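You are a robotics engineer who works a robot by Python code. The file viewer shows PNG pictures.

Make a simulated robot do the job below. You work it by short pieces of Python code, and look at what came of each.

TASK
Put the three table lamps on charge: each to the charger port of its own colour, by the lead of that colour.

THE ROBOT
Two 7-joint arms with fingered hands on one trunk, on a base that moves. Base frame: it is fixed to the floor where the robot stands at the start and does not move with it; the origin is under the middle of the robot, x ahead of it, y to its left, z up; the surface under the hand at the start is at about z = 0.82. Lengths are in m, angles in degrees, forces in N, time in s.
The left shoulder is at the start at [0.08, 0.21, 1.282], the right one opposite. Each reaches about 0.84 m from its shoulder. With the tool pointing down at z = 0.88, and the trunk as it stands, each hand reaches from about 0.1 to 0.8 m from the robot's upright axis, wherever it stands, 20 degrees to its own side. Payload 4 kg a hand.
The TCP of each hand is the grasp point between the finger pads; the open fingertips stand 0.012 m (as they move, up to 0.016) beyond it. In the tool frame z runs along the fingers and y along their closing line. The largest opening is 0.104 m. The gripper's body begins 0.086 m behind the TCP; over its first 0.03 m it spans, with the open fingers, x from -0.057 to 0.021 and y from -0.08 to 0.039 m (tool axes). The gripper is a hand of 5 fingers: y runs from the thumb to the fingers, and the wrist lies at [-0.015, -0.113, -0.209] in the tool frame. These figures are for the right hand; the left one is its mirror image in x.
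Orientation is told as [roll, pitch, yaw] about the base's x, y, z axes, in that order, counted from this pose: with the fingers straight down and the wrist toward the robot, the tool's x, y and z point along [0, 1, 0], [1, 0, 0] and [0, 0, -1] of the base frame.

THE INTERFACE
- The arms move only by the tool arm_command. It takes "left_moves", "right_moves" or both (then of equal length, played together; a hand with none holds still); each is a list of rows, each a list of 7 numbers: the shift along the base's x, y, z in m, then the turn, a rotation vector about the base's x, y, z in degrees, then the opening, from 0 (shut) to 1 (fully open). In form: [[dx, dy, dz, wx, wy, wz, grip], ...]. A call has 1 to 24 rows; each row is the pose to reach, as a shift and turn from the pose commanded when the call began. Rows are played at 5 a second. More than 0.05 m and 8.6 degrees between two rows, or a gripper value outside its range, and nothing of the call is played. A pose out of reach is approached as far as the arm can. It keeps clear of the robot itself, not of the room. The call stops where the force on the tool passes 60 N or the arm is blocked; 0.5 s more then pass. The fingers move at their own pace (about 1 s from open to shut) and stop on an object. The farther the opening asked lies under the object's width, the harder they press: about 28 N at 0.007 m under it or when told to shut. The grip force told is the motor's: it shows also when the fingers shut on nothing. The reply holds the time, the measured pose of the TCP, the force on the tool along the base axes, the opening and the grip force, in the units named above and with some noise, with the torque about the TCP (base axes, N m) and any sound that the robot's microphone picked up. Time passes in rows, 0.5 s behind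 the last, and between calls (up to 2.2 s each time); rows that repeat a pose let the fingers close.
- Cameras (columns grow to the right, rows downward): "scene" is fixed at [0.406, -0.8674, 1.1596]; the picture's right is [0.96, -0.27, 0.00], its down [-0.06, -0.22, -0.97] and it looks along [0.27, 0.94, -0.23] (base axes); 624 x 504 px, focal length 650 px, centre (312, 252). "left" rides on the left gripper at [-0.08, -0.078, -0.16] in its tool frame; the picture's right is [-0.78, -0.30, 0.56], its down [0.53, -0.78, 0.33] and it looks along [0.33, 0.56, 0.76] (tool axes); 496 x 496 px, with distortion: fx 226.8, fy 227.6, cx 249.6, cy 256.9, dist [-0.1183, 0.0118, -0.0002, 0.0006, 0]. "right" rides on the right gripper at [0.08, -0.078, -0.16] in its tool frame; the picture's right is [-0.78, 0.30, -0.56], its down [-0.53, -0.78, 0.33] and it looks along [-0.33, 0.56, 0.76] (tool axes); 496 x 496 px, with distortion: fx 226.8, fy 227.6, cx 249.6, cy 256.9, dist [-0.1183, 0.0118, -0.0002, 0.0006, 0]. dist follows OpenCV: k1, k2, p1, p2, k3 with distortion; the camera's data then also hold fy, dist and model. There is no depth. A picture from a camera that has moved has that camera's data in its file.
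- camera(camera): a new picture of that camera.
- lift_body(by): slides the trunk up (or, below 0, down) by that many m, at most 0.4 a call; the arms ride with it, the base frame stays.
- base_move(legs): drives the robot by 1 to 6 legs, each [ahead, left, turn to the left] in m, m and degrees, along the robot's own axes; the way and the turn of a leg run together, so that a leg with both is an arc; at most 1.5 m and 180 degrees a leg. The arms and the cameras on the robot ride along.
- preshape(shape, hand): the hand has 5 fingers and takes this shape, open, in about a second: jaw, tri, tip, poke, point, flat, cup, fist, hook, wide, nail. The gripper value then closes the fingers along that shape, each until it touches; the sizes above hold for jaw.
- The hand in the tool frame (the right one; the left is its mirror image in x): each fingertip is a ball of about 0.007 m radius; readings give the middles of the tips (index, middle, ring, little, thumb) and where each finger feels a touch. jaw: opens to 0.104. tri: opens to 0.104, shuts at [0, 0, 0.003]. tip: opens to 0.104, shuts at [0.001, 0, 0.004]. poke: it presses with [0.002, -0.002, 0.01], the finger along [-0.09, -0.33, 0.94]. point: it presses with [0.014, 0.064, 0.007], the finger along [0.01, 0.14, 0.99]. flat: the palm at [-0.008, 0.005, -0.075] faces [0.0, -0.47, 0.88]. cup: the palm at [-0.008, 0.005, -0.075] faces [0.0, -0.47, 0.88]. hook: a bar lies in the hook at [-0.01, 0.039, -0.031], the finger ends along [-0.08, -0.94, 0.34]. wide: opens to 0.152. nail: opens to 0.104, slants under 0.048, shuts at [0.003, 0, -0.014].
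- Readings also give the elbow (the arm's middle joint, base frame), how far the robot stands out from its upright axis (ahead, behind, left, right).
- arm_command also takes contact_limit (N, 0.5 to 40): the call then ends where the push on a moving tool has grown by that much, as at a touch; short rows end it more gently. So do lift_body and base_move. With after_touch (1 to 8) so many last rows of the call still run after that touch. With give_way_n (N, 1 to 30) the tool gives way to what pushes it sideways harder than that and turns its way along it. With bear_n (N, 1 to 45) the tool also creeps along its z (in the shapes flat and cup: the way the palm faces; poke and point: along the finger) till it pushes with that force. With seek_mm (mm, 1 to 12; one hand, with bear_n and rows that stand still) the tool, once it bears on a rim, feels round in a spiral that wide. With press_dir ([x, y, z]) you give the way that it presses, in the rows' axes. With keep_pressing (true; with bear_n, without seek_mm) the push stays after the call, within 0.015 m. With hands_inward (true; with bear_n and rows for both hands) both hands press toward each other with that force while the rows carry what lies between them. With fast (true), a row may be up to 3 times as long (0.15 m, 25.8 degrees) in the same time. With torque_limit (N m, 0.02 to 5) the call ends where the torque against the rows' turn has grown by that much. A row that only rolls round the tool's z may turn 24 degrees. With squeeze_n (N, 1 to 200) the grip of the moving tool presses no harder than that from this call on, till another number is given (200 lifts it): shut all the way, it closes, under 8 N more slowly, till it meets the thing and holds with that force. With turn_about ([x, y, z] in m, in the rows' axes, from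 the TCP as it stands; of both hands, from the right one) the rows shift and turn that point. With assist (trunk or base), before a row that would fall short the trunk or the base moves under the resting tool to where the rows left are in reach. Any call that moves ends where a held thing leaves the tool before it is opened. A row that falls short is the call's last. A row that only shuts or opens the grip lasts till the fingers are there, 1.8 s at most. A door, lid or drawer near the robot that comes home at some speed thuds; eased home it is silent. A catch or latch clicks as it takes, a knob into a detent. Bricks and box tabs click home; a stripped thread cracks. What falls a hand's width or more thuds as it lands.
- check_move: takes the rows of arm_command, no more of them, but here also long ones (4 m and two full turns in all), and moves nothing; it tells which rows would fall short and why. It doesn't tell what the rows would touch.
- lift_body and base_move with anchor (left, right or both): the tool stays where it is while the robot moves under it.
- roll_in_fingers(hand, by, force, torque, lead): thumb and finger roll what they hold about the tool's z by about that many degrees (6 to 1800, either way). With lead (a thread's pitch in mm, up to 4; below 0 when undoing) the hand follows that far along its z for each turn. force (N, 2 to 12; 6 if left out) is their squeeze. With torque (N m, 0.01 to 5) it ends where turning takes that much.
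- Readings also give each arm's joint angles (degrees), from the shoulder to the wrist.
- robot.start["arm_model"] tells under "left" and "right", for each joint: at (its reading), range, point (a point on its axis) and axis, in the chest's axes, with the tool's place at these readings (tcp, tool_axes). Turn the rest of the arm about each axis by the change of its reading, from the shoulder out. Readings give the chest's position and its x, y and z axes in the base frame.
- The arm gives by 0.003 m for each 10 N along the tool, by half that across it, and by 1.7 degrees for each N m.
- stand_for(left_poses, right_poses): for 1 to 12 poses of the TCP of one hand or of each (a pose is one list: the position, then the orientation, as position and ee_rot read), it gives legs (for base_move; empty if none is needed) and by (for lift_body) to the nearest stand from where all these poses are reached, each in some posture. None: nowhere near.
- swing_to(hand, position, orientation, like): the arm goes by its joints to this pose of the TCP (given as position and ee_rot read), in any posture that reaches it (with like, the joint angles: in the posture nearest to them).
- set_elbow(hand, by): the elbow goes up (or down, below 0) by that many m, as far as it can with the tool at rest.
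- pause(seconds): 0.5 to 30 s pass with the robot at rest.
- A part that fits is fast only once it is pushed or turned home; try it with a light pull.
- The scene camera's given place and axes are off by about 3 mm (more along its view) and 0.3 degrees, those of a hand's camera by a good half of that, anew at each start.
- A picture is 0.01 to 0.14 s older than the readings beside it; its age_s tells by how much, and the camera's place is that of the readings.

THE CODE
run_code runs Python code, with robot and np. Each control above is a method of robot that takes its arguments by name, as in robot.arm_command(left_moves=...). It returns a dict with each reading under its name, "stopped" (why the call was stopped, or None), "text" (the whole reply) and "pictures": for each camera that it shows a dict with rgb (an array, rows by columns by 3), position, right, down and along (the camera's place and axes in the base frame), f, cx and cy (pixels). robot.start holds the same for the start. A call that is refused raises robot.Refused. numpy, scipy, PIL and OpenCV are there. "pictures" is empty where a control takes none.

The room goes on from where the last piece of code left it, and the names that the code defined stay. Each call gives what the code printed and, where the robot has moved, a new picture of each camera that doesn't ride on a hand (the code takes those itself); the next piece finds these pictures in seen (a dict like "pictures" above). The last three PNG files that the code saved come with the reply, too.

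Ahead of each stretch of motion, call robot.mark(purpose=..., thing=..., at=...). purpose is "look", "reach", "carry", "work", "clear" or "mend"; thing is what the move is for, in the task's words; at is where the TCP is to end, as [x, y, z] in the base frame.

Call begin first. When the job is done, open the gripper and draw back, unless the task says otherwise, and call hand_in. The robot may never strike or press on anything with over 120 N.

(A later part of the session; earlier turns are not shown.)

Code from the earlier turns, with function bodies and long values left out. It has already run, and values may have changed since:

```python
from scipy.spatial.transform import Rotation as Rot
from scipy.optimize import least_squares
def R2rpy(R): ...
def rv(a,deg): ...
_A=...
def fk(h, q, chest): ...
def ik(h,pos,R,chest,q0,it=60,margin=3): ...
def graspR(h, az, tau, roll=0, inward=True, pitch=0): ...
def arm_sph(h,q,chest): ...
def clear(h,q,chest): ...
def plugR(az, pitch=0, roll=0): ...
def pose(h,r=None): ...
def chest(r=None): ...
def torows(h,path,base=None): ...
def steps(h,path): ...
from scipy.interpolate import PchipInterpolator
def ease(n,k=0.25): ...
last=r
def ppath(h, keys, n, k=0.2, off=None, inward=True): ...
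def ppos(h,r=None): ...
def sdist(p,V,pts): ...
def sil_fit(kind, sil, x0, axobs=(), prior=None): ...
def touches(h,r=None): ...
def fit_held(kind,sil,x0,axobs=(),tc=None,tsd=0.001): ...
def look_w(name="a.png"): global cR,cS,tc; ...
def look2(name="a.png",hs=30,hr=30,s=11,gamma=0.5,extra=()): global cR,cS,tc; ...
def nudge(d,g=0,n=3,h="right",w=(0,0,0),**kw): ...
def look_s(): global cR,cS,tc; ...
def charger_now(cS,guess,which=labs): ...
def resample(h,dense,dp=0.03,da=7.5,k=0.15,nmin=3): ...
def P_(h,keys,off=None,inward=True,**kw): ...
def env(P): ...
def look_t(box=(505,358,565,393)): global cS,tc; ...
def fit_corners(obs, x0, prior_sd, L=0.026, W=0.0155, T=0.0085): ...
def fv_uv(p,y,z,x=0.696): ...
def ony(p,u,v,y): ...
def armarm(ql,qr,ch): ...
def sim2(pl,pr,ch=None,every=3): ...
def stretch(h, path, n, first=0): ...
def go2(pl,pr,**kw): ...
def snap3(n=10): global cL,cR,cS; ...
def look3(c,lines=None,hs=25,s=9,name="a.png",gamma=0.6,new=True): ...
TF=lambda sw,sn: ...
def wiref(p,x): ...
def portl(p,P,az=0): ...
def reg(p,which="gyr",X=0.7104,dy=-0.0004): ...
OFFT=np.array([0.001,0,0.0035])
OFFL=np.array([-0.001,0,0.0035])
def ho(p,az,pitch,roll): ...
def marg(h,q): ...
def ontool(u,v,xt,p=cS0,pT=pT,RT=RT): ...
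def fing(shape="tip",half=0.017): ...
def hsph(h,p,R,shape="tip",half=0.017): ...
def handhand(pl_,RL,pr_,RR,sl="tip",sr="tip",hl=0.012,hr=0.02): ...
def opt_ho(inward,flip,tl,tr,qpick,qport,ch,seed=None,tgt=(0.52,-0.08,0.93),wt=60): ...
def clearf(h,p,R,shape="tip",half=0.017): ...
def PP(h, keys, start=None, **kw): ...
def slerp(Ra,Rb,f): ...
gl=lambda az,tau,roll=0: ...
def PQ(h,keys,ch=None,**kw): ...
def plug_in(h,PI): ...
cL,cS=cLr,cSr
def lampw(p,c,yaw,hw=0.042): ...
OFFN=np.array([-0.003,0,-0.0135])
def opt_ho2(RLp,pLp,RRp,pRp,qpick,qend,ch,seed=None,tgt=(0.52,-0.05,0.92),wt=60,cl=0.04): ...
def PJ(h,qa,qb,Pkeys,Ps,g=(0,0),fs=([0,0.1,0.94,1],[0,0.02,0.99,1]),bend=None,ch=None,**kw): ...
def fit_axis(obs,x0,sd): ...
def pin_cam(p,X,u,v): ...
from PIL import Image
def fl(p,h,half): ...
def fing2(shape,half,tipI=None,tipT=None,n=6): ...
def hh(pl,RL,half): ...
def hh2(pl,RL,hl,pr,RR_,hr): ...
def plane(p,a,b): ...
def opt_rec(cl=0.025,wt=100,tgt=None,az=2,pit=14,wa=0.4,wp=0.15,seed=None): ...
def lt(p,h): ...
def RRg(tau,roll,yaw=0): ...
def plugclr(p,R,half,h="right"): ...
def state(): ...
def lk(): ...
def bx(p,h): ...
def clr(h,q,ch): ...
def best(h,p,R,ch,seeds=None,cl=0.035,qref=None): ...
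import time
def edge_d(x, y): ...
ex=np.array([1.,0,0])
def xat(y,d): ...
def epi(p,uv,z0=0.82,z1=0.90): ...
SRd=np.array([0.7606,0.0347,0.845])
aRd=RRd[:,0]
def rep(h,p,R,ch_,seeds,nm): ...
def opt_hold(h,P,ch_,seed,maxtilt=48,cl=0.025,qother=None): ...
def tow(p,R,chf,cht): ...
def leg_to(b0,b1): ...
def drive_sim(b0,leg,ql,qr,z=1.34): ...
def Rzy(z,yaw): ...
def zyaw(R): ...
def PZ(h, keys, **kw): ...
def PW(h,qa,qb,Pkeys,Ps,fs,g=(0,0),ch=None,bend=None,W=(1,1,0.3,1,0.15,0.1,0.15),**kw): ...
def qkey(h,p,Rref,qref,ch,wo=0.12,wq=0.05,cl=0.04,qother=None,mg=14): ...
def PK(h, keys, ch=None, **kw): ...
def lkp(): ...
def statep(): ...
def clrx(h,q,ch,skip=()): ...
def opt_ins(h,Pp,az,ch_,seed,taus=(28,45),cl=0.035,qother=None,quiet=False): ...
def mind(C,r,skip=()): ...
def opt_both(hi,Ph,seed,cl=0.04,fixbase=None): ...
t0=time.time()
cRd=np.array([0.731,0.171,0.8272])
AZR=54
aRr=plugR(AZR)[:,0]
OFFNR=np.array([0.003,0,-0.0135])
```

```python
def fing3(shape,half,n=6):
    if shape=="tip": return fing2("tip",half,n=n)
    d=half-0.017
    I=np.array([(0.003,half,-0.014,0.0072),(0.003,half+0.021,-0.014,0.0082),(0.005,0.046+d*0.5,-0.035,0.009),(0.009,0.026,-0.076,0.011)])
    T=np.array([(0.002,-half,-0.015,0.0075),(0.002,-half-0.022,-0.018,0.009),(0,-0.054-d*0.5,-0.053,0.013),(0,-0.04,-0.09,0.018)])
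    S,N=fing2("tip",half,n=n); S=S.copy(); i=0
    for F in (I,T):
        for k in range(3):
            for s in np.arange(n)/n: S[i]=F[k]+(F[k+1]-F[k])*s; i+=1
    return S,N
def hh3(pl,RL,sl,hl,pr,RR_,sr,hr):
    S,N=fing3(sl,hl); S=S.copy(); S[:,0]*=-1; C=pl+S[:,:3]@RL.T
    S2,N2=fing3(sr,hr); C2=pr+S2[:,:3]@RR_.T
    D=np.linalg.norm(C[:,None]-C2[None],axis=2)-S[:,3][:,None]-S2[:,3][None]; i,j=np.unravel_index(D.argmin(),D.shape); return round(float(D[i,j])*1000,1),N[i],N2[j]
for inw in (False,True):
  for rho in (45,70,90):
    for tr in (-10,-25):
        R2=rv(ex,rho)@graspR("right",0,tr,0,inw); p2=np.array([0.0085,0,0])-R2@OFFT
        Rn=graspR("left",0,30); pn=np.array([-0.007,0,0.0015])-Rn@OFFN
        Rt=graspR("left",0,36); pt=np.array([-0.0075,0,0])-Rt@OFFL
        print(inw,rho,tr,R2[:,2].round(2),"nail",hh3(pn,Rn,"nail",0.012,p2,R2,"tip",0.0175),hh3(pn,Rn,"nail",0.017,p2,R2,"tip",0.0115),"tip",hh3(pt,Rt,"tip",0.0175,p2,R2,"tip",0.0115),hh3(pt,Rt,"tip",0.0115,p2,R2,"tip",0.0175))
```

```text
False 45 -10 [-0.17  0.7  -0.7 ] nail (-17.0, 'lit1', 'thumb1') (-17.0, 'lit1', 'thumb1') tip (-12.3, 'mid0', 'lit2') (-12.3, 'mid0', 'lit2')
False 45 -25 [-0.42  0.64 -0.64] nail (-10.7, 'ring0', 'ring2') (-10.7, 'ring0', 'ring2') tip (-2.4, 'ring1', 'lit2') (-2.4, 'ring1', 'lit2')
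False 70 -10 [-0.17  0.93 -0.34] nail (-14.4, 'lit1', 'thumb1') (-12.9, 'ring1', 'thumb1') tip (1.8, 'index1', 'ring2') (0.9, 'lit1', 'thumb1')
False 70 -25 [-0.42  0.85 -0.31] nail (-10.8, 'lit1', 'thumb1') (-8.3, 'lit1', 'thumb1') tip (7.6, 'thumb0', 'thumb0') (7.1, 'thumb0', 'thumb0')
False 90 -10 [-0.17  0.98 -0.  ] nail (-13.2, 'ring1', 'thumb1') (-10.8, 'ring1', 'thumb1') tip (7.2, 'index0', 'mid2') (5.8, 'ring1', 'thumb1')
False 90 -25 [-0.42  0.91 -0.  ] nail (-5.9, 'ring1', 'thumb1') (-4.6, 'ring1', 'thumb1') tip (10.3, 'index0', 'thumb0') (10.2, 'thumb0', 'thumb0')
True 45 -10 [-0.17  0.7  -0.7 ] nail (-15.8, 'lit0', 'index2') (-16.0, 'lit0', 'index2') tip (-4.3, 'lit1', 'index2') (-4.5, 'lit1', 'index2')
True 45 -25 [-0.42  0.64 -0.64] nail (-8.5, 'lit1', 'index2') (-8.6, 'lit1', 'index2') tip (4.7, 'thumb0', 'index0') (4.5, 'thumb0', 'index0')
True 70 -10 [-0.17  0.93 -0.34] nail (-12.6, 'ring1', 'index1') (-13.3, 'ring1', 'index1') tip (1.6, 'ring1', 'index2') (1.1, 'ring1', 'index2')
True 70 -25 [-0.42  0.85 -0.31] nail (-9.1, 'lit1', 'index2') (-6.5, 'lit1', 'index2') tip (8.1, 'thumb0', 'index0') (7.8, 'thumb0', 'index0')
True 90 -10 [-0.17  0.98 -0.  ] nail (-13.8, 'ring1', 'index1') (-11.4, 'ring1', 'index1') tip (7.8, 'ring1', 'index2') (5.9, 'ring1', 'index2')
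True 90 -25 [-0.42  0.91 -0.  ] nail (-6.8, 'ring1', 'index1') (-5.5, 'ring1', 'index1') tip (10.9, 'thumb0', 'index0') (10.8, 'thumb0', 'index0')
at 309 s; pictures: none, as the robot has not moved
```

```python
print("(ii) left nail at rear, right tip at nose")
for tl in (42,50):
  for rho in (90,110,130):
    for tr in (-10,-25):
        R2=rv(ex,rho)@graspR("right",0,tr,0,False); p2=np.array([0.0085,0,0])-R2@OFFT
        Rn=graspR("left",0,tl); pn=np.array([-0.007,0,0.0015])-Rn@OFFN
        print(tl,rho,tr,hh3(pn,Rn,"nail",0.012,p2,R2,"tip",0.0165),hh3(pn,Rn,"nail",0.017,p2,R2,"tip",0.0115))
print("(xii) left nail at nose, right tip at rear")
for tl in (0,-12,-24):
  for rho in (0,45,70,90):
        R2=graspR("right",0,36); p2=np.array([-0.0075,0,0])-R2@OFFT
        Rn=rv(ex,-rho)@graspR("left",0,tl); pn=np.array([0.007,0,0])+rv(ex,-rho)@[0,0,0.0015]-Rn@OFFN
        print(tl,rho,hh3(pn,Rn,"nail",0.012,p2,R2,"tip",0.0165),hh3(pn,Rn,"nail",0.017,p2,R2,"tip",0.0115))
print("(xvi) right nail at nose (outward), left tip at rear")
for tr in (0,15):
  for rho in (90,120,150):
        R2=rv(ex,rho)@graspR("right",0,tr,0,False); p2=np.array([0.0075,0,0])+rv(ex,rho)@[0,0,0.0015]-R2@OFFNR
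        Rt=graspR("left",0,36); pt=np.array([-0.0075,0,0])-Rt@OFFL
        print(tr,rho,hh3(pt,Rt,"tip",0.0165,p2,R2,"nail",0.012),hh3(pt,Rt,"tip",0.0115,p2,R2,"nail",0.017))
```

```text
(ii) left nail at rear, right tip at nose
42 90 -10 (-5.6, 'ring1', 'thumb1') (-7.1, 'index1', 'ring2')
42 90 -25 (2.0, 'ring1', 'thumb1') (-0.3, 'index1', 'ring2')
42 110 -10 (3.7, 'mid2', 'thumb0') (3.6, 'index1', 'ring2')
42 110 -25 (3.9, 'mid2', 'thumb0') (5.9, 'index0', 'thumb0')
42 130 -10 (1.9, 'index1', 'thumb1') (1.6, 'index0', 'thumb0')
42 130 -25 (3.6, 'index0', 'thumb0') (3.4, 'index0', 'thumb0')
50 90 -10 (-3.7, 'index1', 'ring2') (-7.3, 'index1', 'ring2')
50 90 -25 (3.8, 'index1', 'ring2') (-0.3, 'index1', 'ring2')
50 110 -10 (5.2, 'index1', 'mid2') (3.6, 'index1', 'ring2')
50 110 -25 (6.3, 'index0', 'thumb0') (6.0, 'index0', 'thumb0')
50 130 -10 (1.9, 'index1', 'thumb1') (1.7, 'index0', 'thumb0')
50 130 -25 (3.6, 'index0', 'thumb0') (3.5, 'index0', 'thumb0')
(xii) left nail at nose, right tip at rear
0 0 (-13.8, 'body', 'lit1') (-13.8, 'body', 'lit1')
0 45 (-15.0, 'index2', 'lit1') (-15.2, 'index2', 'lit1')
0 70 (-8.9, 'index2', 'ring1') (-8.8, 'index2', 'ring1')
0 90 (-4.7, 'index2', 'ring1') (-5.7, 'index2', 'ring1')
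-12 0 (-1.5, 'body', 'lit1') (-1.5, 'body', 'lit1')
-12 45 (-4.6, 'index2', 'lit1') (-4.7, 'index2', 'lit1')
-12 70 (-0.1, 'index2', 'ring1') (-0.1, 'index2', 'ring1')
-12 90 (0.3, 'index2', 'ring1') (-0.3, 'index2', 'ring1')
-24 0 (-0.8, 'index0', 'thumb0') (0.4, 'index0', 'thumb0')
-24 45 (3.8, 'thumb0', 'index0') (4.1, 'index0', 'thumb0')
-24 70 (6.6, 'index1', 'ring1') (5.2, 'index2', 'lit1')
-24 90 (4.6, 'index2', 'ring1') (4.0, 'index1', 'ring1')
(xvi) right nail at nose (outward), left tip at rear
0 90 (-9.6, 'index0', 'mid2') (-8.4, 'ring1', 'thumb1')
0 120 (-1.9, 'index0', 'mid2') (-1.4, 'index0', 'mid2')
0 150 (-0.1, 'index0', 'thumb0') (1.2, 'index0', 'thumb0')
15 90 (-16.9, 'ring1', 'thumb1') (-16.1, 'ring1', 'thumb1')
15 120 (-3.5, 'index0', 'mid2') (-4.0, 'index0', 'mid2')
15 150 (-0.4, 'index0', 'thumb0') (1.0, 'index0', 'thumb0')
at 309 s; pictures: none, as the robot has not moved
```

```python
def fm(c): return (round(c[0],3),)+tuple(c[1:])
def opt_ho3(RLp,pLp,RRp,pRp,ql0,qr0,ch,tgt,seed,wt=60,cl=0.045,aznom=10,waz=0.03):
    def plug(ql):
        p,R,_,_=fk("left",ql,ch); Rp=R@RLp.T; return p-Rp@pLp,Rp
    def res(v):
        ql,qr=v[:7],v[7:]; c,Rp=plug(ql); p,R,_,_=fk("right",qr,ch)
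        e=np.r_[(c+Rp@pRp-p)*3000,Rot.from_matrix(Rp@RRp@R.T).as_rotvec()*600]; pen=[]
        for h,q in (("left",ql),("right",qr)):
            r=_A[h]["rng"]; pen+=list(0.5*np.maximum(0,16-np.minimum(q-r[:,0],r[:,1]-q))); pen.append(500*max(0,cl-clr(h,q,ch)[0]))
        pen+=[0.2*max(0,qr[5]+22),0.2*max(0,ql[5]+22),300*max(0,0.875-c[2]),8*Rp[2,0],waz*(np.degrees(np.arctan2(Rp[1,0],Rp[0,0]))-aznom)]
        W=np.array([1,1,1,1,.8,.8,.6])*0.03
        return np.r_[e,pen,(ql-ql0)*W,(qr-qr0)*W,(c-tgt)*wt*np.array([1,0.7,1])]
    s=least_squares(res,np.array(seed,float),x_scale=10,max_nfev=60); ql,qr=s.x[:7],s.x[7:]; c,Rp=plug(ql)
    print("  HO",round(s.cost),ql.round(),qr.round(),c.round(3),Rot.from_matrix(Rp).as_euler("ZYX",degrees=True).round(),round(np.abs(s.fun[:6]).max(),2),clear("left",ql,ch),clear("right",qr,ch),armarm(ql,qr,ch),"elb",fk("left",ql,ch)[2][3].round(2),fk("right",qr,ch)[2][3].round(2))
    return ql,qr,c,Rp
ch=chest()
print("(ii)")
R=graspR("left",AZR,44); b=best("left",cRd-aRr*0.007+[0,0,0.002]-R@OFFN,R,ch,seeds=[[20,30,-30,50,50,-50,-80]],cl=0.01); qp2=b[0][1]; print("  pick",qp2.round(),fm(clrx("left",qp2,ch,("table",))))
R2=rv(ex,110)@graspR("right",0,-20,0,False); p2=np.array([0.0085,0,0])-R2@OFFT; Rn=graspR("left",0,44); pn=np.array([-0.007,0,0.0015])-Rn@OFFN
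H2=opt_ho3(Rn,pn,R2,p2,np.array([27,24,-35,60,61,-59,-124.]),np.array([-15,30,-16,50,47,-40,10.]),ch,np.array([0.53,0.03,0.91]),np.r_[[30,10,-30,85,60,-70,-125],[0,10,-20,80,40,-90,50]])
print("(xii)")
for ch_ in ((0.215,0.025,1.34,0),(0.217,0.025,1.34,-10)):
    print(ch_)
    R=graspR("left",AZR,-25); b=best("left",cRd+aRr*0.007+[0,0,0.002]-R@OFFN,R,ch_,seeds=[[10,40,-20,50,50,-90,-60]],cl=0.04); qp=b[0][1]; print("  pick",qp.round(),fm(clrx("left",qp,ch_,("table",))),fk("left",qp,ch_)[2][3].round(2))
    v=opt_ins("right",SRd-aRd*0.033,8,ch_,np.array([-35,25,5,60,-16,-65,-84,30,-45.]))
    ql_=opt_hold("left",np.array([0.822,0.072,0.871]),ch_,[2,42,-8,24,71,-52,-54],qother=v[:7],cl=0.035); print("     ",armarm(ql_,v[:7],ch_))
    R2=graspR("right",0,32); p2=np.array([-0.0075,0,0])-R2@OFFT; Rn=rv(ex,-50)@graspR("left",0,-27); pn=np.array([0.007,0,0])-Rn@OFFN
    opt_ho3(Rn,pn,R2,p2,qp,v[:7],ch_,np.array([0.6,0.09,0.9]),np.r_[[20,30,-30,60,70,-95,-80],[-15,0,-40,90,-20,-40,-45]],aznom=25)
```

```text
(ii)
  pick [ 29.  16. -27.  58.  38. -22. -94.] (0.037, 'base_r', 'hand')
  HO 41 [  46.  -12.   -9.   98.   54. -102. -158.] [-17.   2. -15.  68.  79. -51.  75.] [0.504 0.013 0.907] [-6. -0. -4.] 0.79 (0.087, 'lamp_g', 'hand') (0.029, 'lamp_g', 'hand') (0.055, 'hand', 'hand') elb [ 0.2  -0.09  1.05] [ 0.35 -0.43  1.04]
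(xii)
(0.215, 0.025, 1.34, 0)
  pick [ 17.  29.  -9.  44.  51. -68. -54.] (0.014, 'handle', 'upper') [0.41 0.27 1.07]
  ins 0.9 [-51.  28.  25.  60. -22. -64. -86.] [ 30. -42.] (0.0348719512098344, 'lamp_g', 'hand') (0.008, 'table', 'index1') elbow [ 0.36 -0.08  1.07]
   0.2 [  5.  44. -12.  27.  67. -57. -57.] z [-0.15 -0.45 -0.88] y [ 0.78 -0.6   0.17] err 0.0 (0.035, 'lamp_r', 'hand') [0.03  0.015] elbow [0.49 0.25 1.11]
      (0.043, 'hand', 'wrist')
  HO 7 [  12.   37.  -35.   26.   89. -102. -109.] [-63. -16.  19.  96.  23. -20. -63.] [0.598 0.073 0.885] [-7. -6. 13.] 0.02 (0.045, 'wall', 'upper') (0.045, 'lamp_g', 'wrist') (0.008, 'hand', 'hand') elb [0.46 0.28 1.09] [ 0.24 -0.27  1.06]
(0.217, 0.025, 1.34, -10)
  pick [ 29.  21.  -6.  54.  48. -73. -55.] (0.03, 'handle', 'upper') [0.41 0.25 1.05]
  ins 0.9 [-52.  35.  17.  48. -20. -61. -84.] [ 30. -42.] (0.03489753228721809, 'lamp_g', 'hand') (0.008, 'table', 'index1') elbow [ 0.37 -0.09  1.08]
   0.2 [ 18.  39. -12.  37.  60. -65. -50.] z [-0.24 -0.41 -0.88] y [ 0.77 -0.63  0.09] err 0.0 (0.035, 'lamp_r', 'hand') [0.03  0.013] elbow [0.5  0.25 1.09]
      (0.055, 'hand', 'wrist')
  HO 8 [  30.   32.  -47.   38.   92. -102. -105.] [-62. -11.  15.  92.  28. -21. -70.] [0.598 0.059 0.884] [-11.  -6.  14.] 0.02 (0.045, 'wall', 'upper') (0.045, 'lamp_g', 'hand') (0.008, 'hand', 'hand') elb [0.47 0.28 1.08] [ 0.21 -0.25  1.05]
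at 309 s; pictures: none, as the robot has not moved
```

```python
for tr,rho,cl in ((-12,110,0.05),(-15,112,0.05)):
    R2=rv(ex,rho)@graspR("right",0,tr,0,False); p2=np.array([0.0085,0,0])-R2@OFFT; Rn=graspR("left",0,44); pn=np.array([-0.007,0,0.0015])-Rn@OFFN
    print(hh3(pn,Rn,"nail",0.012,p2,R2,"tip",0.0165),hh3(pn,Rn,"nail",0.017,p2,R2,"tip",0.0115))
    for seed in (np.r_[[30,10,-30,85,60,-70,-125],[0,10,-20,80,40,-90,50]],np.r_[[10,10,-30,85,60,-80,-135],[-17,2,-15,68,79,-51,75]]):
        H2=opt_ho3(Rn,pn,R2,p2,np.array([27,24,-35,60,61,-59,-124.]),np.array([-15,20,-16,60,47,-50,40.]),ch,np.array([0.50,0.02,0.92]),seed,wt=40,cl=cl)
```

```text
(4.4, 'mid2', 'thumb0') (3.8, 'index1', 'ring2')
  HO 25 [  42.  -12.   -7.  103.   51. -101. -153.] [-18.   1. -18.  68.  89. -44.  73.] [0.505 0.024 0.919] [-4.  2.  1.] 0.47 (0.084, 'lamp_g', 'hand') (0.037, 'table', 'hand') (0.051, 'hand', 'hand') elb [ 0.2  -0.09  1.05] [ 0.34 -0.44  1.04]
  HO 24 [  42.  -12.   -7.  103.   51. -101. -153.] [-17.   1. -18.  68.  88. -44.  74.] [0.505 0.022 0.919] [-4.  2.  0.] 0.49 (0.083, 'lamp_g', 'hand') (0.037, 'table', 'hand') (0.051, 'hand', 'hand') elb [ 0.2  -0.09  1.05] [ 0.34 -0.44  1.04]
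(4.5, 'mid1', 'thumb0') (4.4, 'index0', 'thumb0')
  HO 20 [  40.   -9.   -8.   94.   58. -106. -153.] [-15.  -6. -16.  80.  68. -44.  91.] [ 0.505 -0.008  0.912] [-11.   1. -11.] 0.46 (0.077, 'lamp_g', 'hand') (0.041, 'table', 'hand') (0.054, 'hand', 'hand') elb [ 0.2  -0.07  1.05] [ 0.31 -0.45  1.05]
  HO 8 [  43.  -20.   -3.   97.   58. -101. -146.] [-13.  -2. -15.  76.  63. -65.  96.] [ 0.466 -0.027  0.888] [  3.  10. -18.] 0.08 (0.104, 'lamp_g', 'hand') (0.049, 'table', 'hand') (0.054, 'hand', 'hand') elb [ 0.18 -0.12  1.07] [ 0.33 -0.44  1.04]
at 309 s; pictures: none, as the robot has not moved
```

```python
ch=chest(); pL,RL=pose("left"); pR,RR=pose("right"); ql0=np.array(last["left_joint angles"]); qr0=np.array(last["right_joint angles"])
qHr=np.array([-15,-4,-16,78,66,-55,90.])
RPk=graspR("left",AZR,44); zP,yP=zyaw(RPk)
# right: low retreat, wrist part of the way to the regrip posture
keysR=[(0,pR,qr0,0.22)]
q1,_=ik("right",pR+[-0.008,0,0.02],RR,ch,qr0); keysR.append((0.15,pR+[-0.008,0,0.02],q1,0.22))
for s,p,f in ((0.5,[0.61,-0.315,0.895],0.2),(1,[0.535,-0.27,0.90],0.55)):
    qref=qr0+(qHr-qr0)*f; q=qkey("right",np.array(p),fk("right",qref,ch)[1],qref,ch,wo=0.05,cl=0.05); print("R",q.round(),np.round(R2rpy(fk("right",q,ch)[1])),fk("right",q,ch)[1][:,2].round(2),clear("right",q,ch)); keysR.append((s,np.array(p),q,0.22))
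prp=PK("right",keysR,dp=0.03,da=7.5,k=0.15)
pE=np.array([0.60,0.10,0.965]); RE=slerp(RL,RPk,0.85); qE=qkey("left",pE,RE,np.array([35,-5,-20,100,25,-50,-70.]),ch,wo=0.2); print("E",qE.round(),clear("left",qE,ch))
keys=[(0,pL,ql0,0)]
q1,_=ik("left",pL+[-0.003,0,0.03],RL,ch,ql0); keys.append((0.06,pL+[-0.003,0,0.03],q1,0))
for s,p,f in ((0.17,[0.725,-0.262,0.995],0.0),(0.36,[0.603,-0.222,1.07],0.1),(0.55,[0.522,-0.12,1.06],0.3),(0.77,[0.528,0.01,1.01],0.6)):
    qref=keys[-1][2]+(qE-keys[-1][2])*(s-keys[-1][0])/(1-keys[-1][0])
    q=qkey("left",np.array(p),slerp(RL,RPk,f),qref,ch,qother=keysR[2][2],cl=0.048); print(s,q.round(),clear("left",q,ch)); keys.append((s,np.array(p),q,0))
keys.append((1,pE,qE,0))
plp=PK("left",keys,dp=0.045,da=8.5,k=0.1)
```

```text
R [ -6. -22.  20. 107.  53. -60. -75.] [ -6. -13.  61.] [ 0.2   0.15 -0.97] (0.083, 'charger', 'hand')
R [ -6. -25.  19. 103.  60. -69.  -8.] [51. 14. 18.] [-0.39  0.69 -0.61] (0.062, 'table', 'hand')
right 21 [0.0147 7.125 ]
E [ 32. -12. -22. 114.  14. -54. -72.] (0.064, 'lamp_g', 'hand')
0.17 [-21.  53. -50.  63.  17. -87.  60.] (0.064, 'lamp_g', 'fore')
0.36 [  -7.   32.  -48.  110.    7. -101.   47.] (0.073, 'lamp_g', 'hand')
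0.55 [  -0.    3.  -45.  133.  -17. -101.   14.] (0.056, 'lamp_g', 'hand')
0.77 [ 18. -20. -23. 133.  -3. -71. -35.] (0.047, 'lamp_g', 'hand')
left 21 [0.041  6.5736]
at 309 s; pictures: none, as the robot has not moved
```

```python
prp=PK("right",keysR[:2]+[(0.5,np.array([0.60,-0.325,0.895]),keysR[2][2],0.22)],dp=0.03,da=7.5,k=0.15)
n=len(plp)+1
pl=[(pL,RL,0)]+plp
keysR2=[(0,pR,qr0,0.22),(0.12,keysR[1][1],keysR[1][2],0.22),(0.4,np.array([0.625,-0.32,0.88]),qr0+(keysR[2][2]-qr0)*0.35,0.22),(0.7,np.array([0.575,-0.315,0.895]),keysR[2][2],0.22),(1,np.array([0.54,-0.29,0.90]),keysR[2][2]+(keysR[3][2]-keysR[2][2])*0.6,0.22)]
V=PchipInterpolator([k[0] for k in keysR2],np.array([np.r_[k[1],k[2]] for k in keysR2]))(ease(n-1,0.1))
pr=[(pR+[0.002,0,0],RR,0.22)]+[(v[:3],fk("right",v[3:],ch)[1],0.22) for v in V]; print(steps("right",pr))
qlT,qrT=sim2(pl,pr,every=2)
print([clearf("left",a[0],a[1],"tip",0.007)[0] for a in pl])
print([handhand(a[0],a[1],b[0],b[1],hl=0.007,hr=0.018)[0] for a,b in zip(pl,pr)])
print(robot.check_move(left_moves=torows("left",pl),right_moves=torows("right",pr))["text"])
```

```text
right 9 [0.0196 6.403 ]
[0.0103 8.5652]
0 True True [-28.  54. -57.  37.  19. -66.  66.] [  -9.  -13.   17.   93.   48.  -51. -115.] [(0.04, 'lamp_g', 'fore'), (0.03, 'charger', 'hand'), (0.041, 'hand', 'hand')]
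2 True True [-24.  55. -57.  47.  20. -75.  65.] [  -9.  -14.   16.   96.   47.  -52. -114.] [(0.048, 'lamp_g', 'fore'), (0.042, 'charger', 'hand'), (0.066, 'hand', 'hand')]
4 True True [-17.  54. -57.  68.  22. -88.  62.] [  -9.  -16.   16.  100.   46.  -54. -110.] [(0.068, 'lamp_g', 'fore'), (0.056, 'charger', 'hand'), (0.096, 'hand', 'hand')]
6 True True [ -7.  49. -59.  91.  21. -96.  60.] [  -8.  -19.   17.  102.   48.  -55. -107.] [(0.093, 'lamp_g', 'hand'), (0.066, 'charger', 'hand'), (0.124, 'hand', 'hand')]
8 True True [  5.  39. -66. 113.  15. -99.  57.] [  -6.  -22.   17.  105.   51.  -55. -103.] [(0.068, 'lamp_g', 'hand'), (0.076, 'charger', 'hand'), (0.149, 'hand', 'hand')]
10 True True [  25.   28.  -85.  129.    0. -100.   50.] [ -4. -25.  16. 107.  51. -56. -96.] [(0.057, 'lamp_g', 'hand'), (0.087, 'charger', 'hand'), (0.156, 'hand', 'upper')]
12 True True [  37.   31.  -92.  133.    5. -105.   40.] [ -2. -28.  14. 110.  53. -55. -89.] [(0.053, 'lamp_g', 'hand'), (0.098, 'charger', 'hand'), (0.186, 'hand', 'upper')]
14 True True [  65.   36. -105.  133.   13.  -92.   27.] [  1. -29.  14. 111.  54. -57. -80.] [(0.037, 'lamp_g', 'hand'), (0.105, 'charger', 'hand'), (0.229, 'hand', 'hand')]
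16 True True [  84.   47. -126.  133.    3.  -71.   26.] [  3. -29.  14. 111.  55. -62. -69.] [(0.047, 'lamp_g', 'hand'), (0.105, 'charger', 'hand'), (0.232, 'hand', 'hand')]
18 True True [  88.   55. -131.  126.   -4.  -55.   24.] [  5. -28.  13. 110.  55. -66. -56.] [(0.054, 'lamp_g', 'hand'), (0.103, 'charger', 'hand'), (0.257, 'hand', 'hand')]
20 True True [  81.   58. -126.  116.   -3.  -47.   20.] [  7. -27.  12. 109.  55. -69. -42.] [(0.059, 'wall', 'upper'), (0.095, 'table', 'hand'), (0.289, 'hand', 'hand')]
21 True True [  80.   58. -125.  114.   -3.  -45.   19.] [  8. -27.  12. 109.  55. -70. -39.] [(0.058, 'wall', 'upper'), (0.091, 'table', 'hand'), (0.291, 'hand', 'hand')]
worst [(0.037, 'lamp_g', 'hand', 14), (0.03, 'charger', 'hand', 0), (0.041, 'hand', 'hand', 0)]
[-0.001, 0.015, 0.047, 0.073, 0.1, 0.107, 0.095, 0.081, 0.068, 0.06, 0.057, 0.053, 0.043, 0.028, 0.026, 0.036, 0.046, 0.053, 0.058, 0.061, 0.065, 0.068]
[0.0357, 0.0437, 0.0521, 0.0546, 0.0522, 0.0554, 0.0699, 0.0899, 0.1068, 0.124, 0.1429, 0.1664, 0.1856, 0.208, 0.2291, 0.2299, 0.2319, 0.2414, 0.2575, 0.2767, 0.2904, 0.2913]
every row is in reach
left fingertips at the last pose, as now bent (base frame): [[0.598, 0.098, 0.952], [0.581, 0.075, 1.008], [0.583, 0.085, 1.022], [0.584, 0.092, 1.033], [0.592, 0.105, 0.952]]
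right fingertips at the last pose, as now bent (base frame): [[0.546, -0.282, 0.897], [0.554, -0.326, 0.944], [0.56, -0.342, 0.941], [0.567, -0.353, 0.938], [0.524, -0.297, 0.895]]
at 309 s; pictures: scene
```

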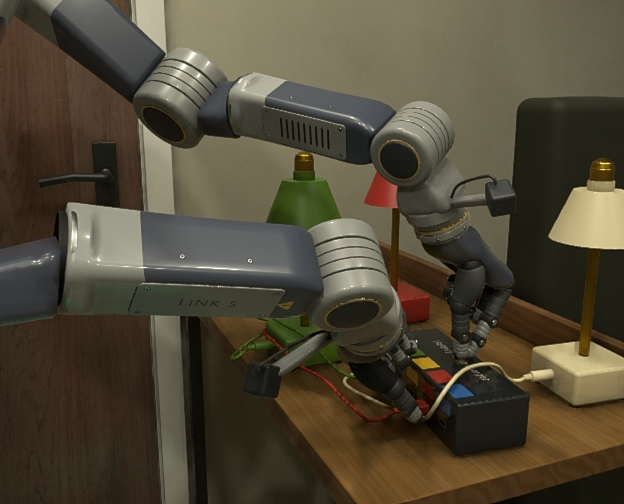

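```python
def qkey2(h,p,qref,ch,W=(1,1,1,1,1,1,1),cl=0.045,qother=None,mg=14):
    rng=_A[h]["rng"]; W=np.array(W)*0.06
    def res(q):
        pp,R,_,_=fk(h,q,ch); C,r,nm=hsph(h,pp,R,"tip",0.012); o=[400*max(0,cl-clr(h,q,ch)[0]),400*max(0,cl-0.005-mind(C,r)),0.4*max(0,q[3]-120)]
        if qother is not None: o.append(400*max(0,0.04-armarm(*((qother,q) if h=="right" else (q,qother)),ch)[0]))
        return np.r_[(p-pp)*3000,W*(q-qref),1.0*np.maximum(0,mg-np.minimum(q-rng[:,0],rng[:,1]-q)),o]
    return least_squares(res,np.array(qref,float),x_scale=10,max_nfev=40).x
keys=[(0,pL,ql0,0),(0.06,pL+[-0.003,0,0.03],q1,0)]
for s,p,qref in ((0.17,[0.72,-0.26,0.985],[-17,50,-55,70,21,-88,60]),(0.36,[0.60,-0.215,1.04],[3,30,-52,108,22,-98,45]),(0.55,[0.52,-0.115,1.02],[25,3,-40,120,27,-98,15]),(0.77,[0.525,0.005,0.975],[38,-8,-27,112,35,-88,-20]),(1,[0.585,0.095,0.945],[40,-3,-25,100,36,-68,-52])):
    q=qkey2("left",np.array(p),np.array(qref,float),ch,qother=keysR[2][2]); print(s,q.round(),clear("left",q,ch),fk("left",q,ch)[1][:,2].round(2)); keys.append((s,np.array(p),q,0))
plp=PK("left",keys,dp=0.045,da=8.5,k=0.1)
n=len(plp)+1; pl=[(pL,RL,0)]+plp
V=PchipInterpolator([k[0] for k in keysR2],np.array([np.r_[k[1],k[2]] for k in keysR2]))(ease(n-1,0.1))
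pr=[(pR+[0.002,0,0],RR,0.22)]+[(v[:3],fk("right",v[3:],ch)[1],0.22) for v in V]; print(steps("right",pr))
qlT,qrT=sim2(pl,pr,every=2)
print([clearf("left",a[0],a[1],"tip",0.007)[0] for a in pl])
print([handhand(a[0],a[1],b[0],b[1],hl=0.007,hr=0.018)[0] for a,b in zip(pl,pr)])
print(clearf("left",pl[-1][0],pl[-1][1],"nail",0.06))
```

```text
0.17 [-16.  51. -55.  67.  19. -84.  61.] (0.057, 'lamp_g', 'fore') [-0.18 -0.09 -0.98]
0.36 [  2.  32. -53. 106.  20. -96.  44.] (0.045, 'lamp_g', 'hand') [-0.21 -0.19 -0.96]
0.55 [   6.    4.  -61.  124.  -23. -101.  -16.] (0.044, 'lamp_g', 'hand') [ 0.09  0.53 -0.84]
0.77 [ 42.  -7. -22. 117.  33. -92. -20.] (0.057, 'lamp_g', 'hand') [-0.07 -0.41 -0.91]
1 [ 44.  -4. -20. 106.  35. -72. -52.] (0.098, 'lamp_g', 'hand') [ 0.18 -0.03 -0.98]
left 31 [0.0381 9.2821]
[0.007  5.8573]
0 True True [-28.  54. -57.  37.  19. -66.  66.] [  -9.  -13.   17.   93.   48.  -51. -115.] [(0.04, 'lamp_g', 'fore'), (0.03, 'charger', 'hand'), (0.041, 'hand', 'hand')]
2 True True [-25.  55. -57.  45.  20. -72.  65.] [  -9.  -14.   16.   95.   47.  -51. -115.] [(0.045, 'lamp_g', 'fore'), (0.037, 'charger', 'hand'), (0.062, 'hand', 'hand')]
4 True True [-15.  52. -57.  68.  21. -84.  62.] [  -9.  -15.   16.   98.   46.  -52. -113.] [(0.058, 'lamp_g', 'fore'), (0.049, 'charger', 'hand'), (0.085, 'hand', 'hand')]
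6 True True [ -4.  44. -59.  91.  22. -91.  58.] [  -9.  -16.   16.  100.   46.  -54. -110.] [(0.076, 'lamp_g', 'hand'), (0.056, 'charger', 'hand'), (0.103, 'hand', 'hand')]
8 True True [  9.  36. -62. 107.  26. -94.  48.] [  -8.  -18.   16.  102.   47.  -55. -108.] [(0.043, 'lamp_g', 'hand'), (0.063, 'charger', 'hand'), (0.122, 'hand', 'hand')]
10 True True [ 15.  35. -71. 114.  21. -97.  38.] [  -7.  -20.   17.  103.   49.  -55. -106.] [(0.042, 'lamp_g', 'hand'), (0.07, 'charger', 'hand'), (0.13, 'hand', 'hand')]
12 True True [  17.   36.  -81.  119.   14. -100.   31.] [  -6.  -22.   17.  105.   51.  -56. -103.] [(0.048, 'lamp_g', 'hand'), (0.077, 'charger', 'hand'), (0.135, 'hand', 'hand')]
14 True True [  19.   38.  -91.  122.    7. -105.   27.] [ -5. -24.  16. 107.  51. -56. -98.] [(0.054, 'lamp_g', 'hand'), (0.084, 'charger', 'hand'), (0.14, 'hand', 'hand')]
16 True True [  28.   41.  -98.  124.   10. -105.   20.] [ -3. -26.  15. 109.  52. -55. -93.] [(0.032, 'lamp_g', 'hand'), (0.092, 'charger', 'hand'), (0.157, 'hand', 'hand')]
18 True True [  43.   38.  -94.  123.   23. -100.   17.] [ -2. -28.  14. 110.  53. -55. -88.] [(0.007, 'lamp_g', 'hand'), (0.099, 'charger', 'hand'), (0.18, 'hand', 'hand')]
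20 True True [ 59.  34. -93. 121.  32. -94.  14.] [  0. -29.  14. 111.  54. -57. -83.] [(0.011, 'lamp_g', 'hand'), (0.104, 'charger', 'hand'), (0.21, 'hand', 'hand')]
22 True True [ 78.  29. -97. 120.  38. -87.  11.] [  2. -29.  14. 111.  55. -60. -76.] [(0.017, 'lamp_g', 'hand'), (0.105, 'charger', 'hand'), (0.242, 'hand', 'hand')]
24 True True [ 102.   28. -108.  118.   45.  -77.    7.] [  3. -29.  14. 111.  55. -63. -68.] [(0.039, 'lamp_g', 'hand'), (0.105, 'charger', 'hand'), (0.277, 'hand', 'hand')]
26 True True [ 104.   43. -113.  113.   57.  -55.    5.] [  5. -28.  14. 111.  55. -65. -58.] [(0.079, 'lamp_g', 'hand'), (0.103, 'charger', 'hand'), (0.3, 'upper', 'upper')]
28 True True [ 102.   43. -112.  108.   54.  -47.   -6.] [  6. -27.  13. 110.  55. -68. -48.] [(0.094, 'lamp_g', 'hand'), (0.101, 'table', 'hand'), (0.3, 'upper', 'upper')]
30 True True [ 100.   43. -112.  106.   48.  -41.  -11.] [  7. -27.  12. 109.  55. -69. -41.] [(0.097, 'lamp_g', 'hand'), (0.093, 'table', 'hand'), (0.3, 'upper', 'upper')]
31 True True [  99.   43. -112.  106.   47.  -41.  -11.] [  8. -27.  12. 108.  55. -70. -39.] [(0.098, 'lamp_g', 'hand'), (0.091, 'table', 'hand'), (0.3, 'upper', 'upper')]
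worst [(0.007, 'lamp_g', 'hand', 18), (0.03, 'charger', 'hand', 0), (0.041, 'hand', 'hand', 0)]
[-0.001, 0.012, 0.035, 0.068, 0.095, 0.095, 0.077, 0.062, 0.047, 0.042, 0.042, 0.044, 0.046, 0.049, 0.051, 0.048, 0.03, 0.015, 0.007, 0.006, 0.003, 0.007, 0.016, 0.025, 0.037, 0.055, 0.077, 0.089, 0.096, 0.101, 0.102, 0.102]
[0.0357, 0.043, 0.0506, 0.0502, 0.045, 0.0378, 0.0478, 0.0657, 0.0849, 0.0978, 0.1068, 0.1148, 0.1211, 0.1257, 0.1294, 0.1378, 0.1527, 0.1667, 0.1801, 0.1942, 0.2135, 0.2277, 0.2414, 0.2513, 0.2627, 0.28, 0.3087, 0.3277, 0.3344, 0.332, 0.3302, 0.3295]
(0.092, 'lamp_r', 'index1')
at 309 s; pictures: none, as the robot has not moved
```

```python
from scipy.interpolate import CubicSpline
def traj_opt(h,qa,qb,mids,ch,cl=0.04,qother=None,shape="tip",half=0.008,N=17,q4max=122,ends=(0.12,0.08),wl=0.05,skip=(),nfev=14,clf=None):
    rng=_A[h]["rng"]; m=len(mids); sk=np.linspace(0,1,m+2); S=np.linspace(0,1,N)[1:-1]; clf=cl-0.005 if clf is None else clf
    Sf,_=fing(shape,half); Sf=Sf.copy()
    if h=="left": Sf[:,0]*=-1
    Co=None if qother is None else [arm_sph("right" if h=="left" else "left",qother(s) if callable(qother) else qother,ch) for s in S]
    def sp(v): return CubicSpline(sk,np.r_[[qa],v.reshape(m,7),[qb]],bc_type="natural")
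    def res(v):
        Q=sp(v)(np.r_[0,S,1]); o=[]; P=[];Rs=[]
        for i,(s,q) in enumerate(zip(np.r_[0,S,1],Q)):
            p,R,_,_=fk(h,q,ch); P.append(p);Rs.append(R)
            if i==0 or i==N-1: continue
            w=min(1,s/ends[0],(1-s)/ends[1]); C,r,nm=arm_sph(h,q,ch); Cf=p+Sf[:,:3]@R.T
            D=env(np.r_[C,Cf]); d=np.min([v_ for k,v_ in D.items() if k not in skip],0)-np.r_[r,Sf[:,3]]
            o+=[500*max(0,cl*(0.6+0.4*w)-d[:len(r)].min()),500*max(0,clf*w-d[len(r):].min()),0.4*max(0,q[3]-q4max),0.6*max(0,12-np.minimum(q-rng[:,0],rng[:,1]-q).min())]
            if Co is not None:
                C2,r2,_=Co[i-1]; o.append(400*max(0,0.04-(np.linalg.norm(np.r_[C,Cf][:,None]-C2[None],axis=2)-np.r_[r,Sf[:,3]][:,None]-r2[None]).min()))
        dR=[Rot.from_matrix(b@a.T).as_rotvec(degrees=True) for a,b in zip(Rs[:-1],Rs[1:])]
        return np.r_[o,wl*np.diff(Q,axis=0).ravel(),0.1*np.diff(Q,2,axis=0).ravel(),20*np.diff(P,axis=0).ravel(),0.1*np.ravel(dR)]
    s=least_squares(res,np.array(mids,float).ravel(),x_scale=10,max_nfev=nfev,diff_step=None); print("cost",round(s.cost,1)); f=sp(s.x)
    for t in np.linspace(0,1,9):
        q=f(t); p,R,_,_=fk(h,q,ch); print("  ",q.round(),p.round(3),R[:,2].round(2),clear(h,q,ch),clearf(h,p,R,shape,half)[:2])
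    return f
t0=time.time()
qE=np.array([40,-3,-25,100,36,-68,-52.]); qs,_=ik("left",pL+[-0.003,0,0.03],RL,ch,ql0)
fL=traj_opt("left",qs,qE,[[-10,46,-55,85,21,-90,58],[12,20,-46,116,24,-99,45],[38,-6,-28,118,36,-98,10]],ch,cl=0.042,qother=keysR[2][2]); print(time.time()-t0)
```

```text
cost 15.1
   [-25.  55. -57.  44.  19. -71.  65.] [ 0.757 -0.267  0.918] [-0.17 -0.05 -0.98] (0.044, 'lamp_g', 'fore') (0.029, 'charger')
   [-17.  46. -50.  71.  16. -87.  58.] [ 0.694 -0.257  0.976] [-0.22 -0.09 -0.97] (0.06, 'lamp_g', 'fore') (0.087, 'charger')
   [-10.  35. -45.  95.  16. -99.  52.] [ 0.624 -0.232  1.021] [-0.26 -0.18 -0.95] (0.055, 'lamp_g', 'hand') (0.059, 'lamp_g')
   [  -4.   22.  -42.  112.   21. -102.   46.] [ 0.54  -0.231  1.037] [-0.35 -0.32 -0.88] (0.058, 'lamp_g', 'hand') (0.057, 'lamp_g')
   [   3.    8.  -36.  122.   29. -103.   34.] [ 0.487 -0.215  1.046] [-0.42 -0.45 -0.79] (0.07, 'lamp_g', 'hand') (0.063, 'lamp_g')
   [  15.   -4.  -22.  124.   37. -104.    9.] [ 0.483 -0.141  1.033] [-0.35 -0.52 -0.78] (0.042, 'lamp_g', 'hand') (0.038, 'lamp_g')
   [  27.   -9.  -11.  120.   40. -100.  -18.] [ 0.49  -0.057  0.996] [-0.19 -0.5  -0.85] (0.047, 'lamp_g', 'hand') (0.04, 'lamp_g')
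   [ 35.  -8. -14. 112.  40. -87. -38.] [0.535 0.    0.954] [-0.01 -0.35 -0.94] (0.042, 'lamp_g', 'hand') (0.041, 'lamp_g')
   [ 40.  -3. -25. 100.  36. -68. -52.] [0.606 0.041 0.916] [ 0.15 -0.09 -0.98] (0.046, 'lamp_g', 'hand') (0.05, 'lamp_g')
7.171191453933716
at 309 s; pictures: none, as the robot has not moved
```

```python
qE=np.array([44,-4,-20,106,35,-70,-54.])
fL=traj_opt("left",qs,qE,[fL(0.25),fL(0.5),fL(0.75)],ch,cl=0.047,qother=keysR[2][2])
def fromf(h,f,pre=None,g=(0,0),ch=None,**kw):
    ch=ch or chest(); ss=np.linspace(0,1,241); dense=list(pre or []); 
    dense+=[(*fk(h,f(s),ch)[:2],g[0]+(g[1]-g[0])*s) for s in ss[1:]]
    path=resample(h,dense,**kw); print(h,len(path),steps(h,path)); return path
pre=[(pL+np.array([-0.003,0,0.03])*s,RL,0) for s in np.linspace(0,1,20)[1:]]
plp=fromf("left",fL,pre,dp=0.047,da=8.5,k=0.08)
n=len(plp)+1; pl=[(pL,RL,0)]+plp
V=PchipInterpolator([k[0] for k in keysR2],np.array([np.r_[k[1],k[2]] for k in keysR2]))(ease(n-1,0.1))
pr=[(pR+[0.002,0,0],RR,0.22)]+[(v[:3],fk("right",v[3:],ch)[1],0.22) for v in V]; print(steps("right",pr))
qlT,qrT=sim2(pl,pr,every=2)
print([clearf("left",a[0],a[1],"tip",0.007)[0] for a in pl])
print([handhand(a[0],a[1],b[0],b[1],hl=0.007,hr=0.018)[0] for a,b in zip(pl,pr)])
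print(clearf("left",pl[-1][0],pl[-1][1],"nail",0.06))
```

```text
cost 14.1
   [-25.  55. -57.  44.  19. -71.  65.] [ 0.757 -0.267  0.918] [-0.17 -0.05 -0.98] (0.044, 'lamp_g', 'fore') (0.029, 'charger')
   [-17.  45. -51.  70.  18. -85.  59.] [ 0.688 -0.264  0.963] [-0.25 -0.12 -0.96] (0.058, 'lamp_g', 'fore') (0.073, 'charger')
   [-10.  33. -45.  93.  18. -96.  53.] [ 0.615 -0.243  1.001] [-0.3  -0.21 -0.93] (0.054, 'lamp_g', 'hand') (0.059, 'lamp_g')
   [  -4.   19.  -42.  109.   21. -101.   45.] [ 0.534 -0.232  1.014] [-0.4  -0.32 -0.86] (0.052, 'lamp_g', 'hand') (0.049, 'lamp_g')
   [   3.    5.  -35.  119.   27. -102.   30.] [ 0.481 -0.208  1.021] [-0.46 -0.42 -0.78] (0.062, 'lamp_g', 'hand') (0.055, 'lamp_g')
   [  14.   -7.  -23.  123.   33. -103.    6.] [ 0.469 -0.145  1.012] [-0.4  -0.49 -0.78] (0.047, 'lamp_g', 'hand') (0.042, 'lamp_g')
   [  26.  -12.  -13.  121.   37. -100.  -19.] [ 0.48  -0.068  0.987] [-0.23 -0.47 -0.85] (0.048, 'lamp_g', 'hand') (0.044, 'lamp_g')
   [ 36. -10. -13. 115.  37. -87. -39.] [0.526 0.009 0.96 ] [-0.   -0.3  -0.95] (0.053, 'lamp_g', 'hand') (0.051, 'lamp_g')
   [ 44.  -4. -20. 106.  35. -70. -54.] [0.589 0.098 0.945] [ 0.2   0.   -0.98] (0.099, 'lamp_g', 'hand') (0.103, 'lamp_g')
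left 21 [0.0416 6.1499]
[0.0103 8.5652]
0 True True [-28.  54. -57.  37.  19. -66.  66.] [  -9.  -13.   17.   93.   48.  -51. -115.] [(0.04, 'lamp_g', 'fore'), (0.03, 'charger', 'hand'), (0.041, 'hand', 'hand')]
2 True True [-22.  53. -57.  52.  20. -75.  64.] [  -9.  -14.   16.   96.   47.  -52. -114.] [(0.045, 'lamp_g', 'fore'), (0.042, 'charger', 'hand'), (0.05, 'hand', 'hand')]
4 True True [-11.  46. -57.  76.  23. -87.  62.] [  -9.  -16.   16.  100.   46.  -54. -110.] [(0.063, 'lamp_g', 'fore'), (0.056, 'charger', 'hand'), (0.065, 'hand', 'hand')]
6 True True [ -0.  37. -58.  96.  26. -94.  59.] [  -8.  -19.   17.  102.   48.  -55. -107.] [(0.05, 'lamp_g', 'hand'), (0.066, 'charger', 'hand'), (0.08, 'hand', 'hand')]
8 True True [ 11.  25. -61. 110.  29. -97.  52.] [  -6.  -22.   17.  105.   51.  -55. -103.] [(0.053, 'lamp_g', 'hand'), (0.076, 'charger', 'hand'), (0.102, 'hand', 'hand')]
10 True True [  34.    3.  -62.  121.   30. -102.   28.] [ -4. -25.  16. 107.  51. -56. -96.] [(0.06, 'lamp_g', 'hand'), (0.087, 'charger', 'hand'), (0.139, 'hand', 'hand')]
12 True True [  47.  -12.  -46.  123.   30. -106.   -6.] [ -2. -28.  14. 110.  53. -55. -89.] [(0.047, 'lamp_g', 'hand'), (0.098, 'charger', 'hand'), (0.19, 'hand', 'hand')]
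14 True True [  52.  -15.  -34.  121.   33. -102.  -27.] [  1. -29.  14. 111.  54. -57. -80.] [(0.047, 'lamp_g', 'hand'), (0.105, 'charger', 'hand'), (0.237, 'hand', 'hand')]
16 True True [ 55. -12. -30. 116.  35. -93. -39.] [  3. -29.  14. 111.  55. -62. -69.] [(0.049, 'lamp_g', 'hand'), (0.105, 'charger', 'hand'), (0.244, 'upper', 'upper')]
18 True True [ 55.  -9. -30. 111.  35. -82. -47.] [  5. -28.  13. 110.  55. -66. -56.] [(0.065, 'lamp_g', 'hand'), (0.103, 'charger', 'hand'), (0.255, 'upper', 'upper')]
20 True True [ 55.  -5. -30. 107.  35. -72. -53.] [  7. -27.  12. 109.  55. -69. -42.] [(0.092, 'lamp_g', 'hand'), (0.095, 'table', 'hand'), (0.267, 'upper', 'upper')]
21 True True [ 55.  -4. -30. 106.  35. -71. -55.] [  8. -27.  12. 109.  55. -70. -39.] [(0.098, 'lamp_g', 'hand'), (0.091, 'table', 'hand'), (0.269, 'upper', 'upper')]
worst [(0.04, 'lamp_g', 'fore', 0), (0.03, 'charger', 'hand', 0), (0.041, 'hand', 'hand', 0)]
[-0.001, 0.018, 0.04, 0.063, 0.084, 0.067, 0.055, 0.048, 0.05, 0.055, 0.052, 0.044, 0.041, 0.044, 0.044, 0.045, 0.048, 0.055, 0.067, 0.082, 0.096, 0.103]
[0.0357, 0.0447, 0.0331, 0.0127, 0.0021, 0.0195, 0.0412, 0.0599, 0.0771, 0.0968, 0.1214, 0.1505, 0.1778, 0.2042, 0.226, 0.2476, 0.2669, 0.2867, 0.309, 0.3191, 0.326, 0.3297]
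(0.089, 'lamp_r', 'index1')
at 309 s; pictures: none, as the robot has not moved
```

```python
bump=np.interp(np.arange(n),[0,1,2,3,4,5,6,7,9,11],[0,0.004,0.017,0.03,0.04,0.04,0.034,0.025,0.008,0])
pl2=[(p+[0,0,b],R,g) for (p,R,g),b in zip(pl,bump)]; print(steps("left",pl2))
qlT,qrT=sim2(pl2,pr,every=30)
cf=[clearf("left",a[0],a[1],"tip",0.007)[0] for a in pl2]; hh_=[handhand(a[0],a[1],b[0],b[1],hl=0.007,hr=0.018)[0] for a,b in zip(pl2,pr)]; print(cf); print(hh_)
pl3=[(p+[0,0,0.006*min(1,i)],R,g) for i,(p,R,g) in enumerate(pl2)]; print(steps("left",pl3))
txt=robot.check_move(left_moves=torows("left",pl3),right_moves=torows("right",pr))["text"]; print(txt[:60])
if min(hh_)>0.025 and min(cf[2:])>0.035 and steps("left",pl3)[0]<0.0499 and txt.startswith("every"):
    robot.mark(purpose="clear",thing="red flat plug and the charger",at=[float(v) for v in pl2[-1][0]])
    r=go2(pl3,pr); snap3()
    Image.fromarray(cL["rgb"]).resize((992,992),Image.LANCZOS).save("l.png")
    Image.fromarray(cS["rgb"]).crop((200,220,560,460)).resize((1440,960),Image.LANCZOS).save("s.png")
```

```text
[0.0501 6.1499]
0 True True [-28.  54. -57.  37.  19. -66.  66.] [  -9.  -13.   17.   93.   48.  -51. -115.] [(0.04, 'lamp_g', 'fore'), (0.03, 'charger', 'hand'), (0.041, 'hand', 'hand')]
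21 True True [ 54.  -4. -29. 106.  35. -70. -55.] [  8. -27.  12. 109.  55. -70. -39.] [(0.098, 'lamp_g', 'hand'), (0.091, 'table', 'hand'), (0.27, 'upper', 'upper')]
worst [(0.04, 'lamp_g', 'fore', 0), (0.03, 'charger', 'hand', 0), (0.041, 'hand', 'hand', 0)]
[-0.001, 0.022, 0.057, 0.093, 0.096, 0.08, 0.067, 0.057, 0.055, 0.057, 0.054, 0.044, 0.041, 0.044, 0.044, 0.045, 0.048, 0.055, 0.067, 0.082, 0.096, 0.103]
[0.0357, 0.0467, 0.039, 0.0268, 0.034, 0.0499, 0.0674, 0.0787, 0.0879, 0.1014, 0.1232, 0.1505, 0.1778, 0.2042, 0.226, 0.2476, 0.2669, 0.2867, 0.309, 0.3191, 0.326, 0.3297]
[0.0501 6.1499]
every row is in reach
left fingertips at the last pose, as n
at 309 s; pictures: scene
```

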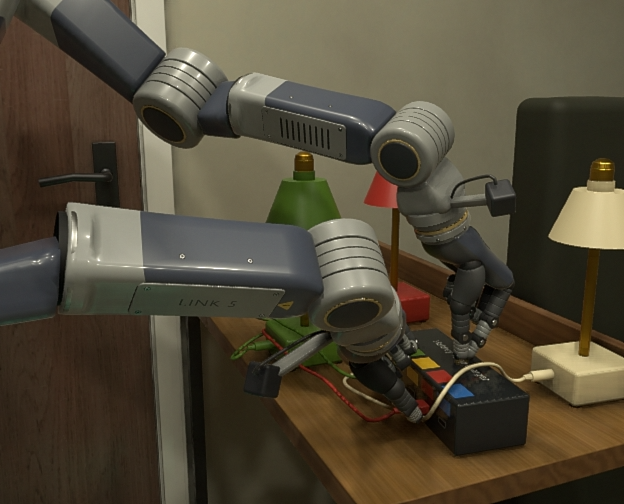

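```python
pl4=[pl3[0]]+stretch("left",pl3[1:],n); pr4=[pr[0]]+stretch("right",pr[1:],n); print(len(pl4),steps("left",pl4),steps("right",pr4))
robot.mark(purpose="clear",thing="red flat plug and the charger",at=[float(v) for v in pl2[-1][0]])
r=go2(pl4,pr4); snap3()
Image.fromarray(cL["rgb"]).resize((992,992),Image.LANCZOS).save("l.png")
Image.fromarray(cS["rgb"]).crop((200,220,560,460)).resize((1440,960),Image.LANCZOS).save("s.png")
```

```text
23 [0.047  5.8033] [0.0098 8.0214]
t 315.0 stopped: None
  left pos [0.5846, 0.095, 0.9414] rot [2.5, -10.4, -11.4] F [-0.6, -0.9, 0.4] T [-0.03, -0.01, -0.01] w 0.0001 gf 7.8
   q [47.2, -5.5, -22.9, 106.9, 33.9, -70.2, -54.7] elbow [0.2164, -0.0565, 1.0466] tips [-0.0018, 0.0036, 0.0045] [0.0008, -0.0059, 0.0036]
  right pos [0.5371, -0.2903, 0.9003] rot [31.8, -3.1, 32.1] F [-0.2, 0.5, 0.2] T [0.0, -0.01, 0.0] w 0.023 gf 0.0
   q [7.4, -27.7, 12.3, 109.0, 55.7, -69.2, -39.4] elbow [0.1999, -0.4404, 1.086] tips [0.0008, 0.0189, 0.0034] [0.0003, -0.0198, 0.0032]
  > left joints allow a turn about the tool's z of: [210.0, -120.0]
  > right joints allow a turn about the tool's z of: [110.0, -70.0]
at 315 s; pictures: scene, l.png, s.png
```

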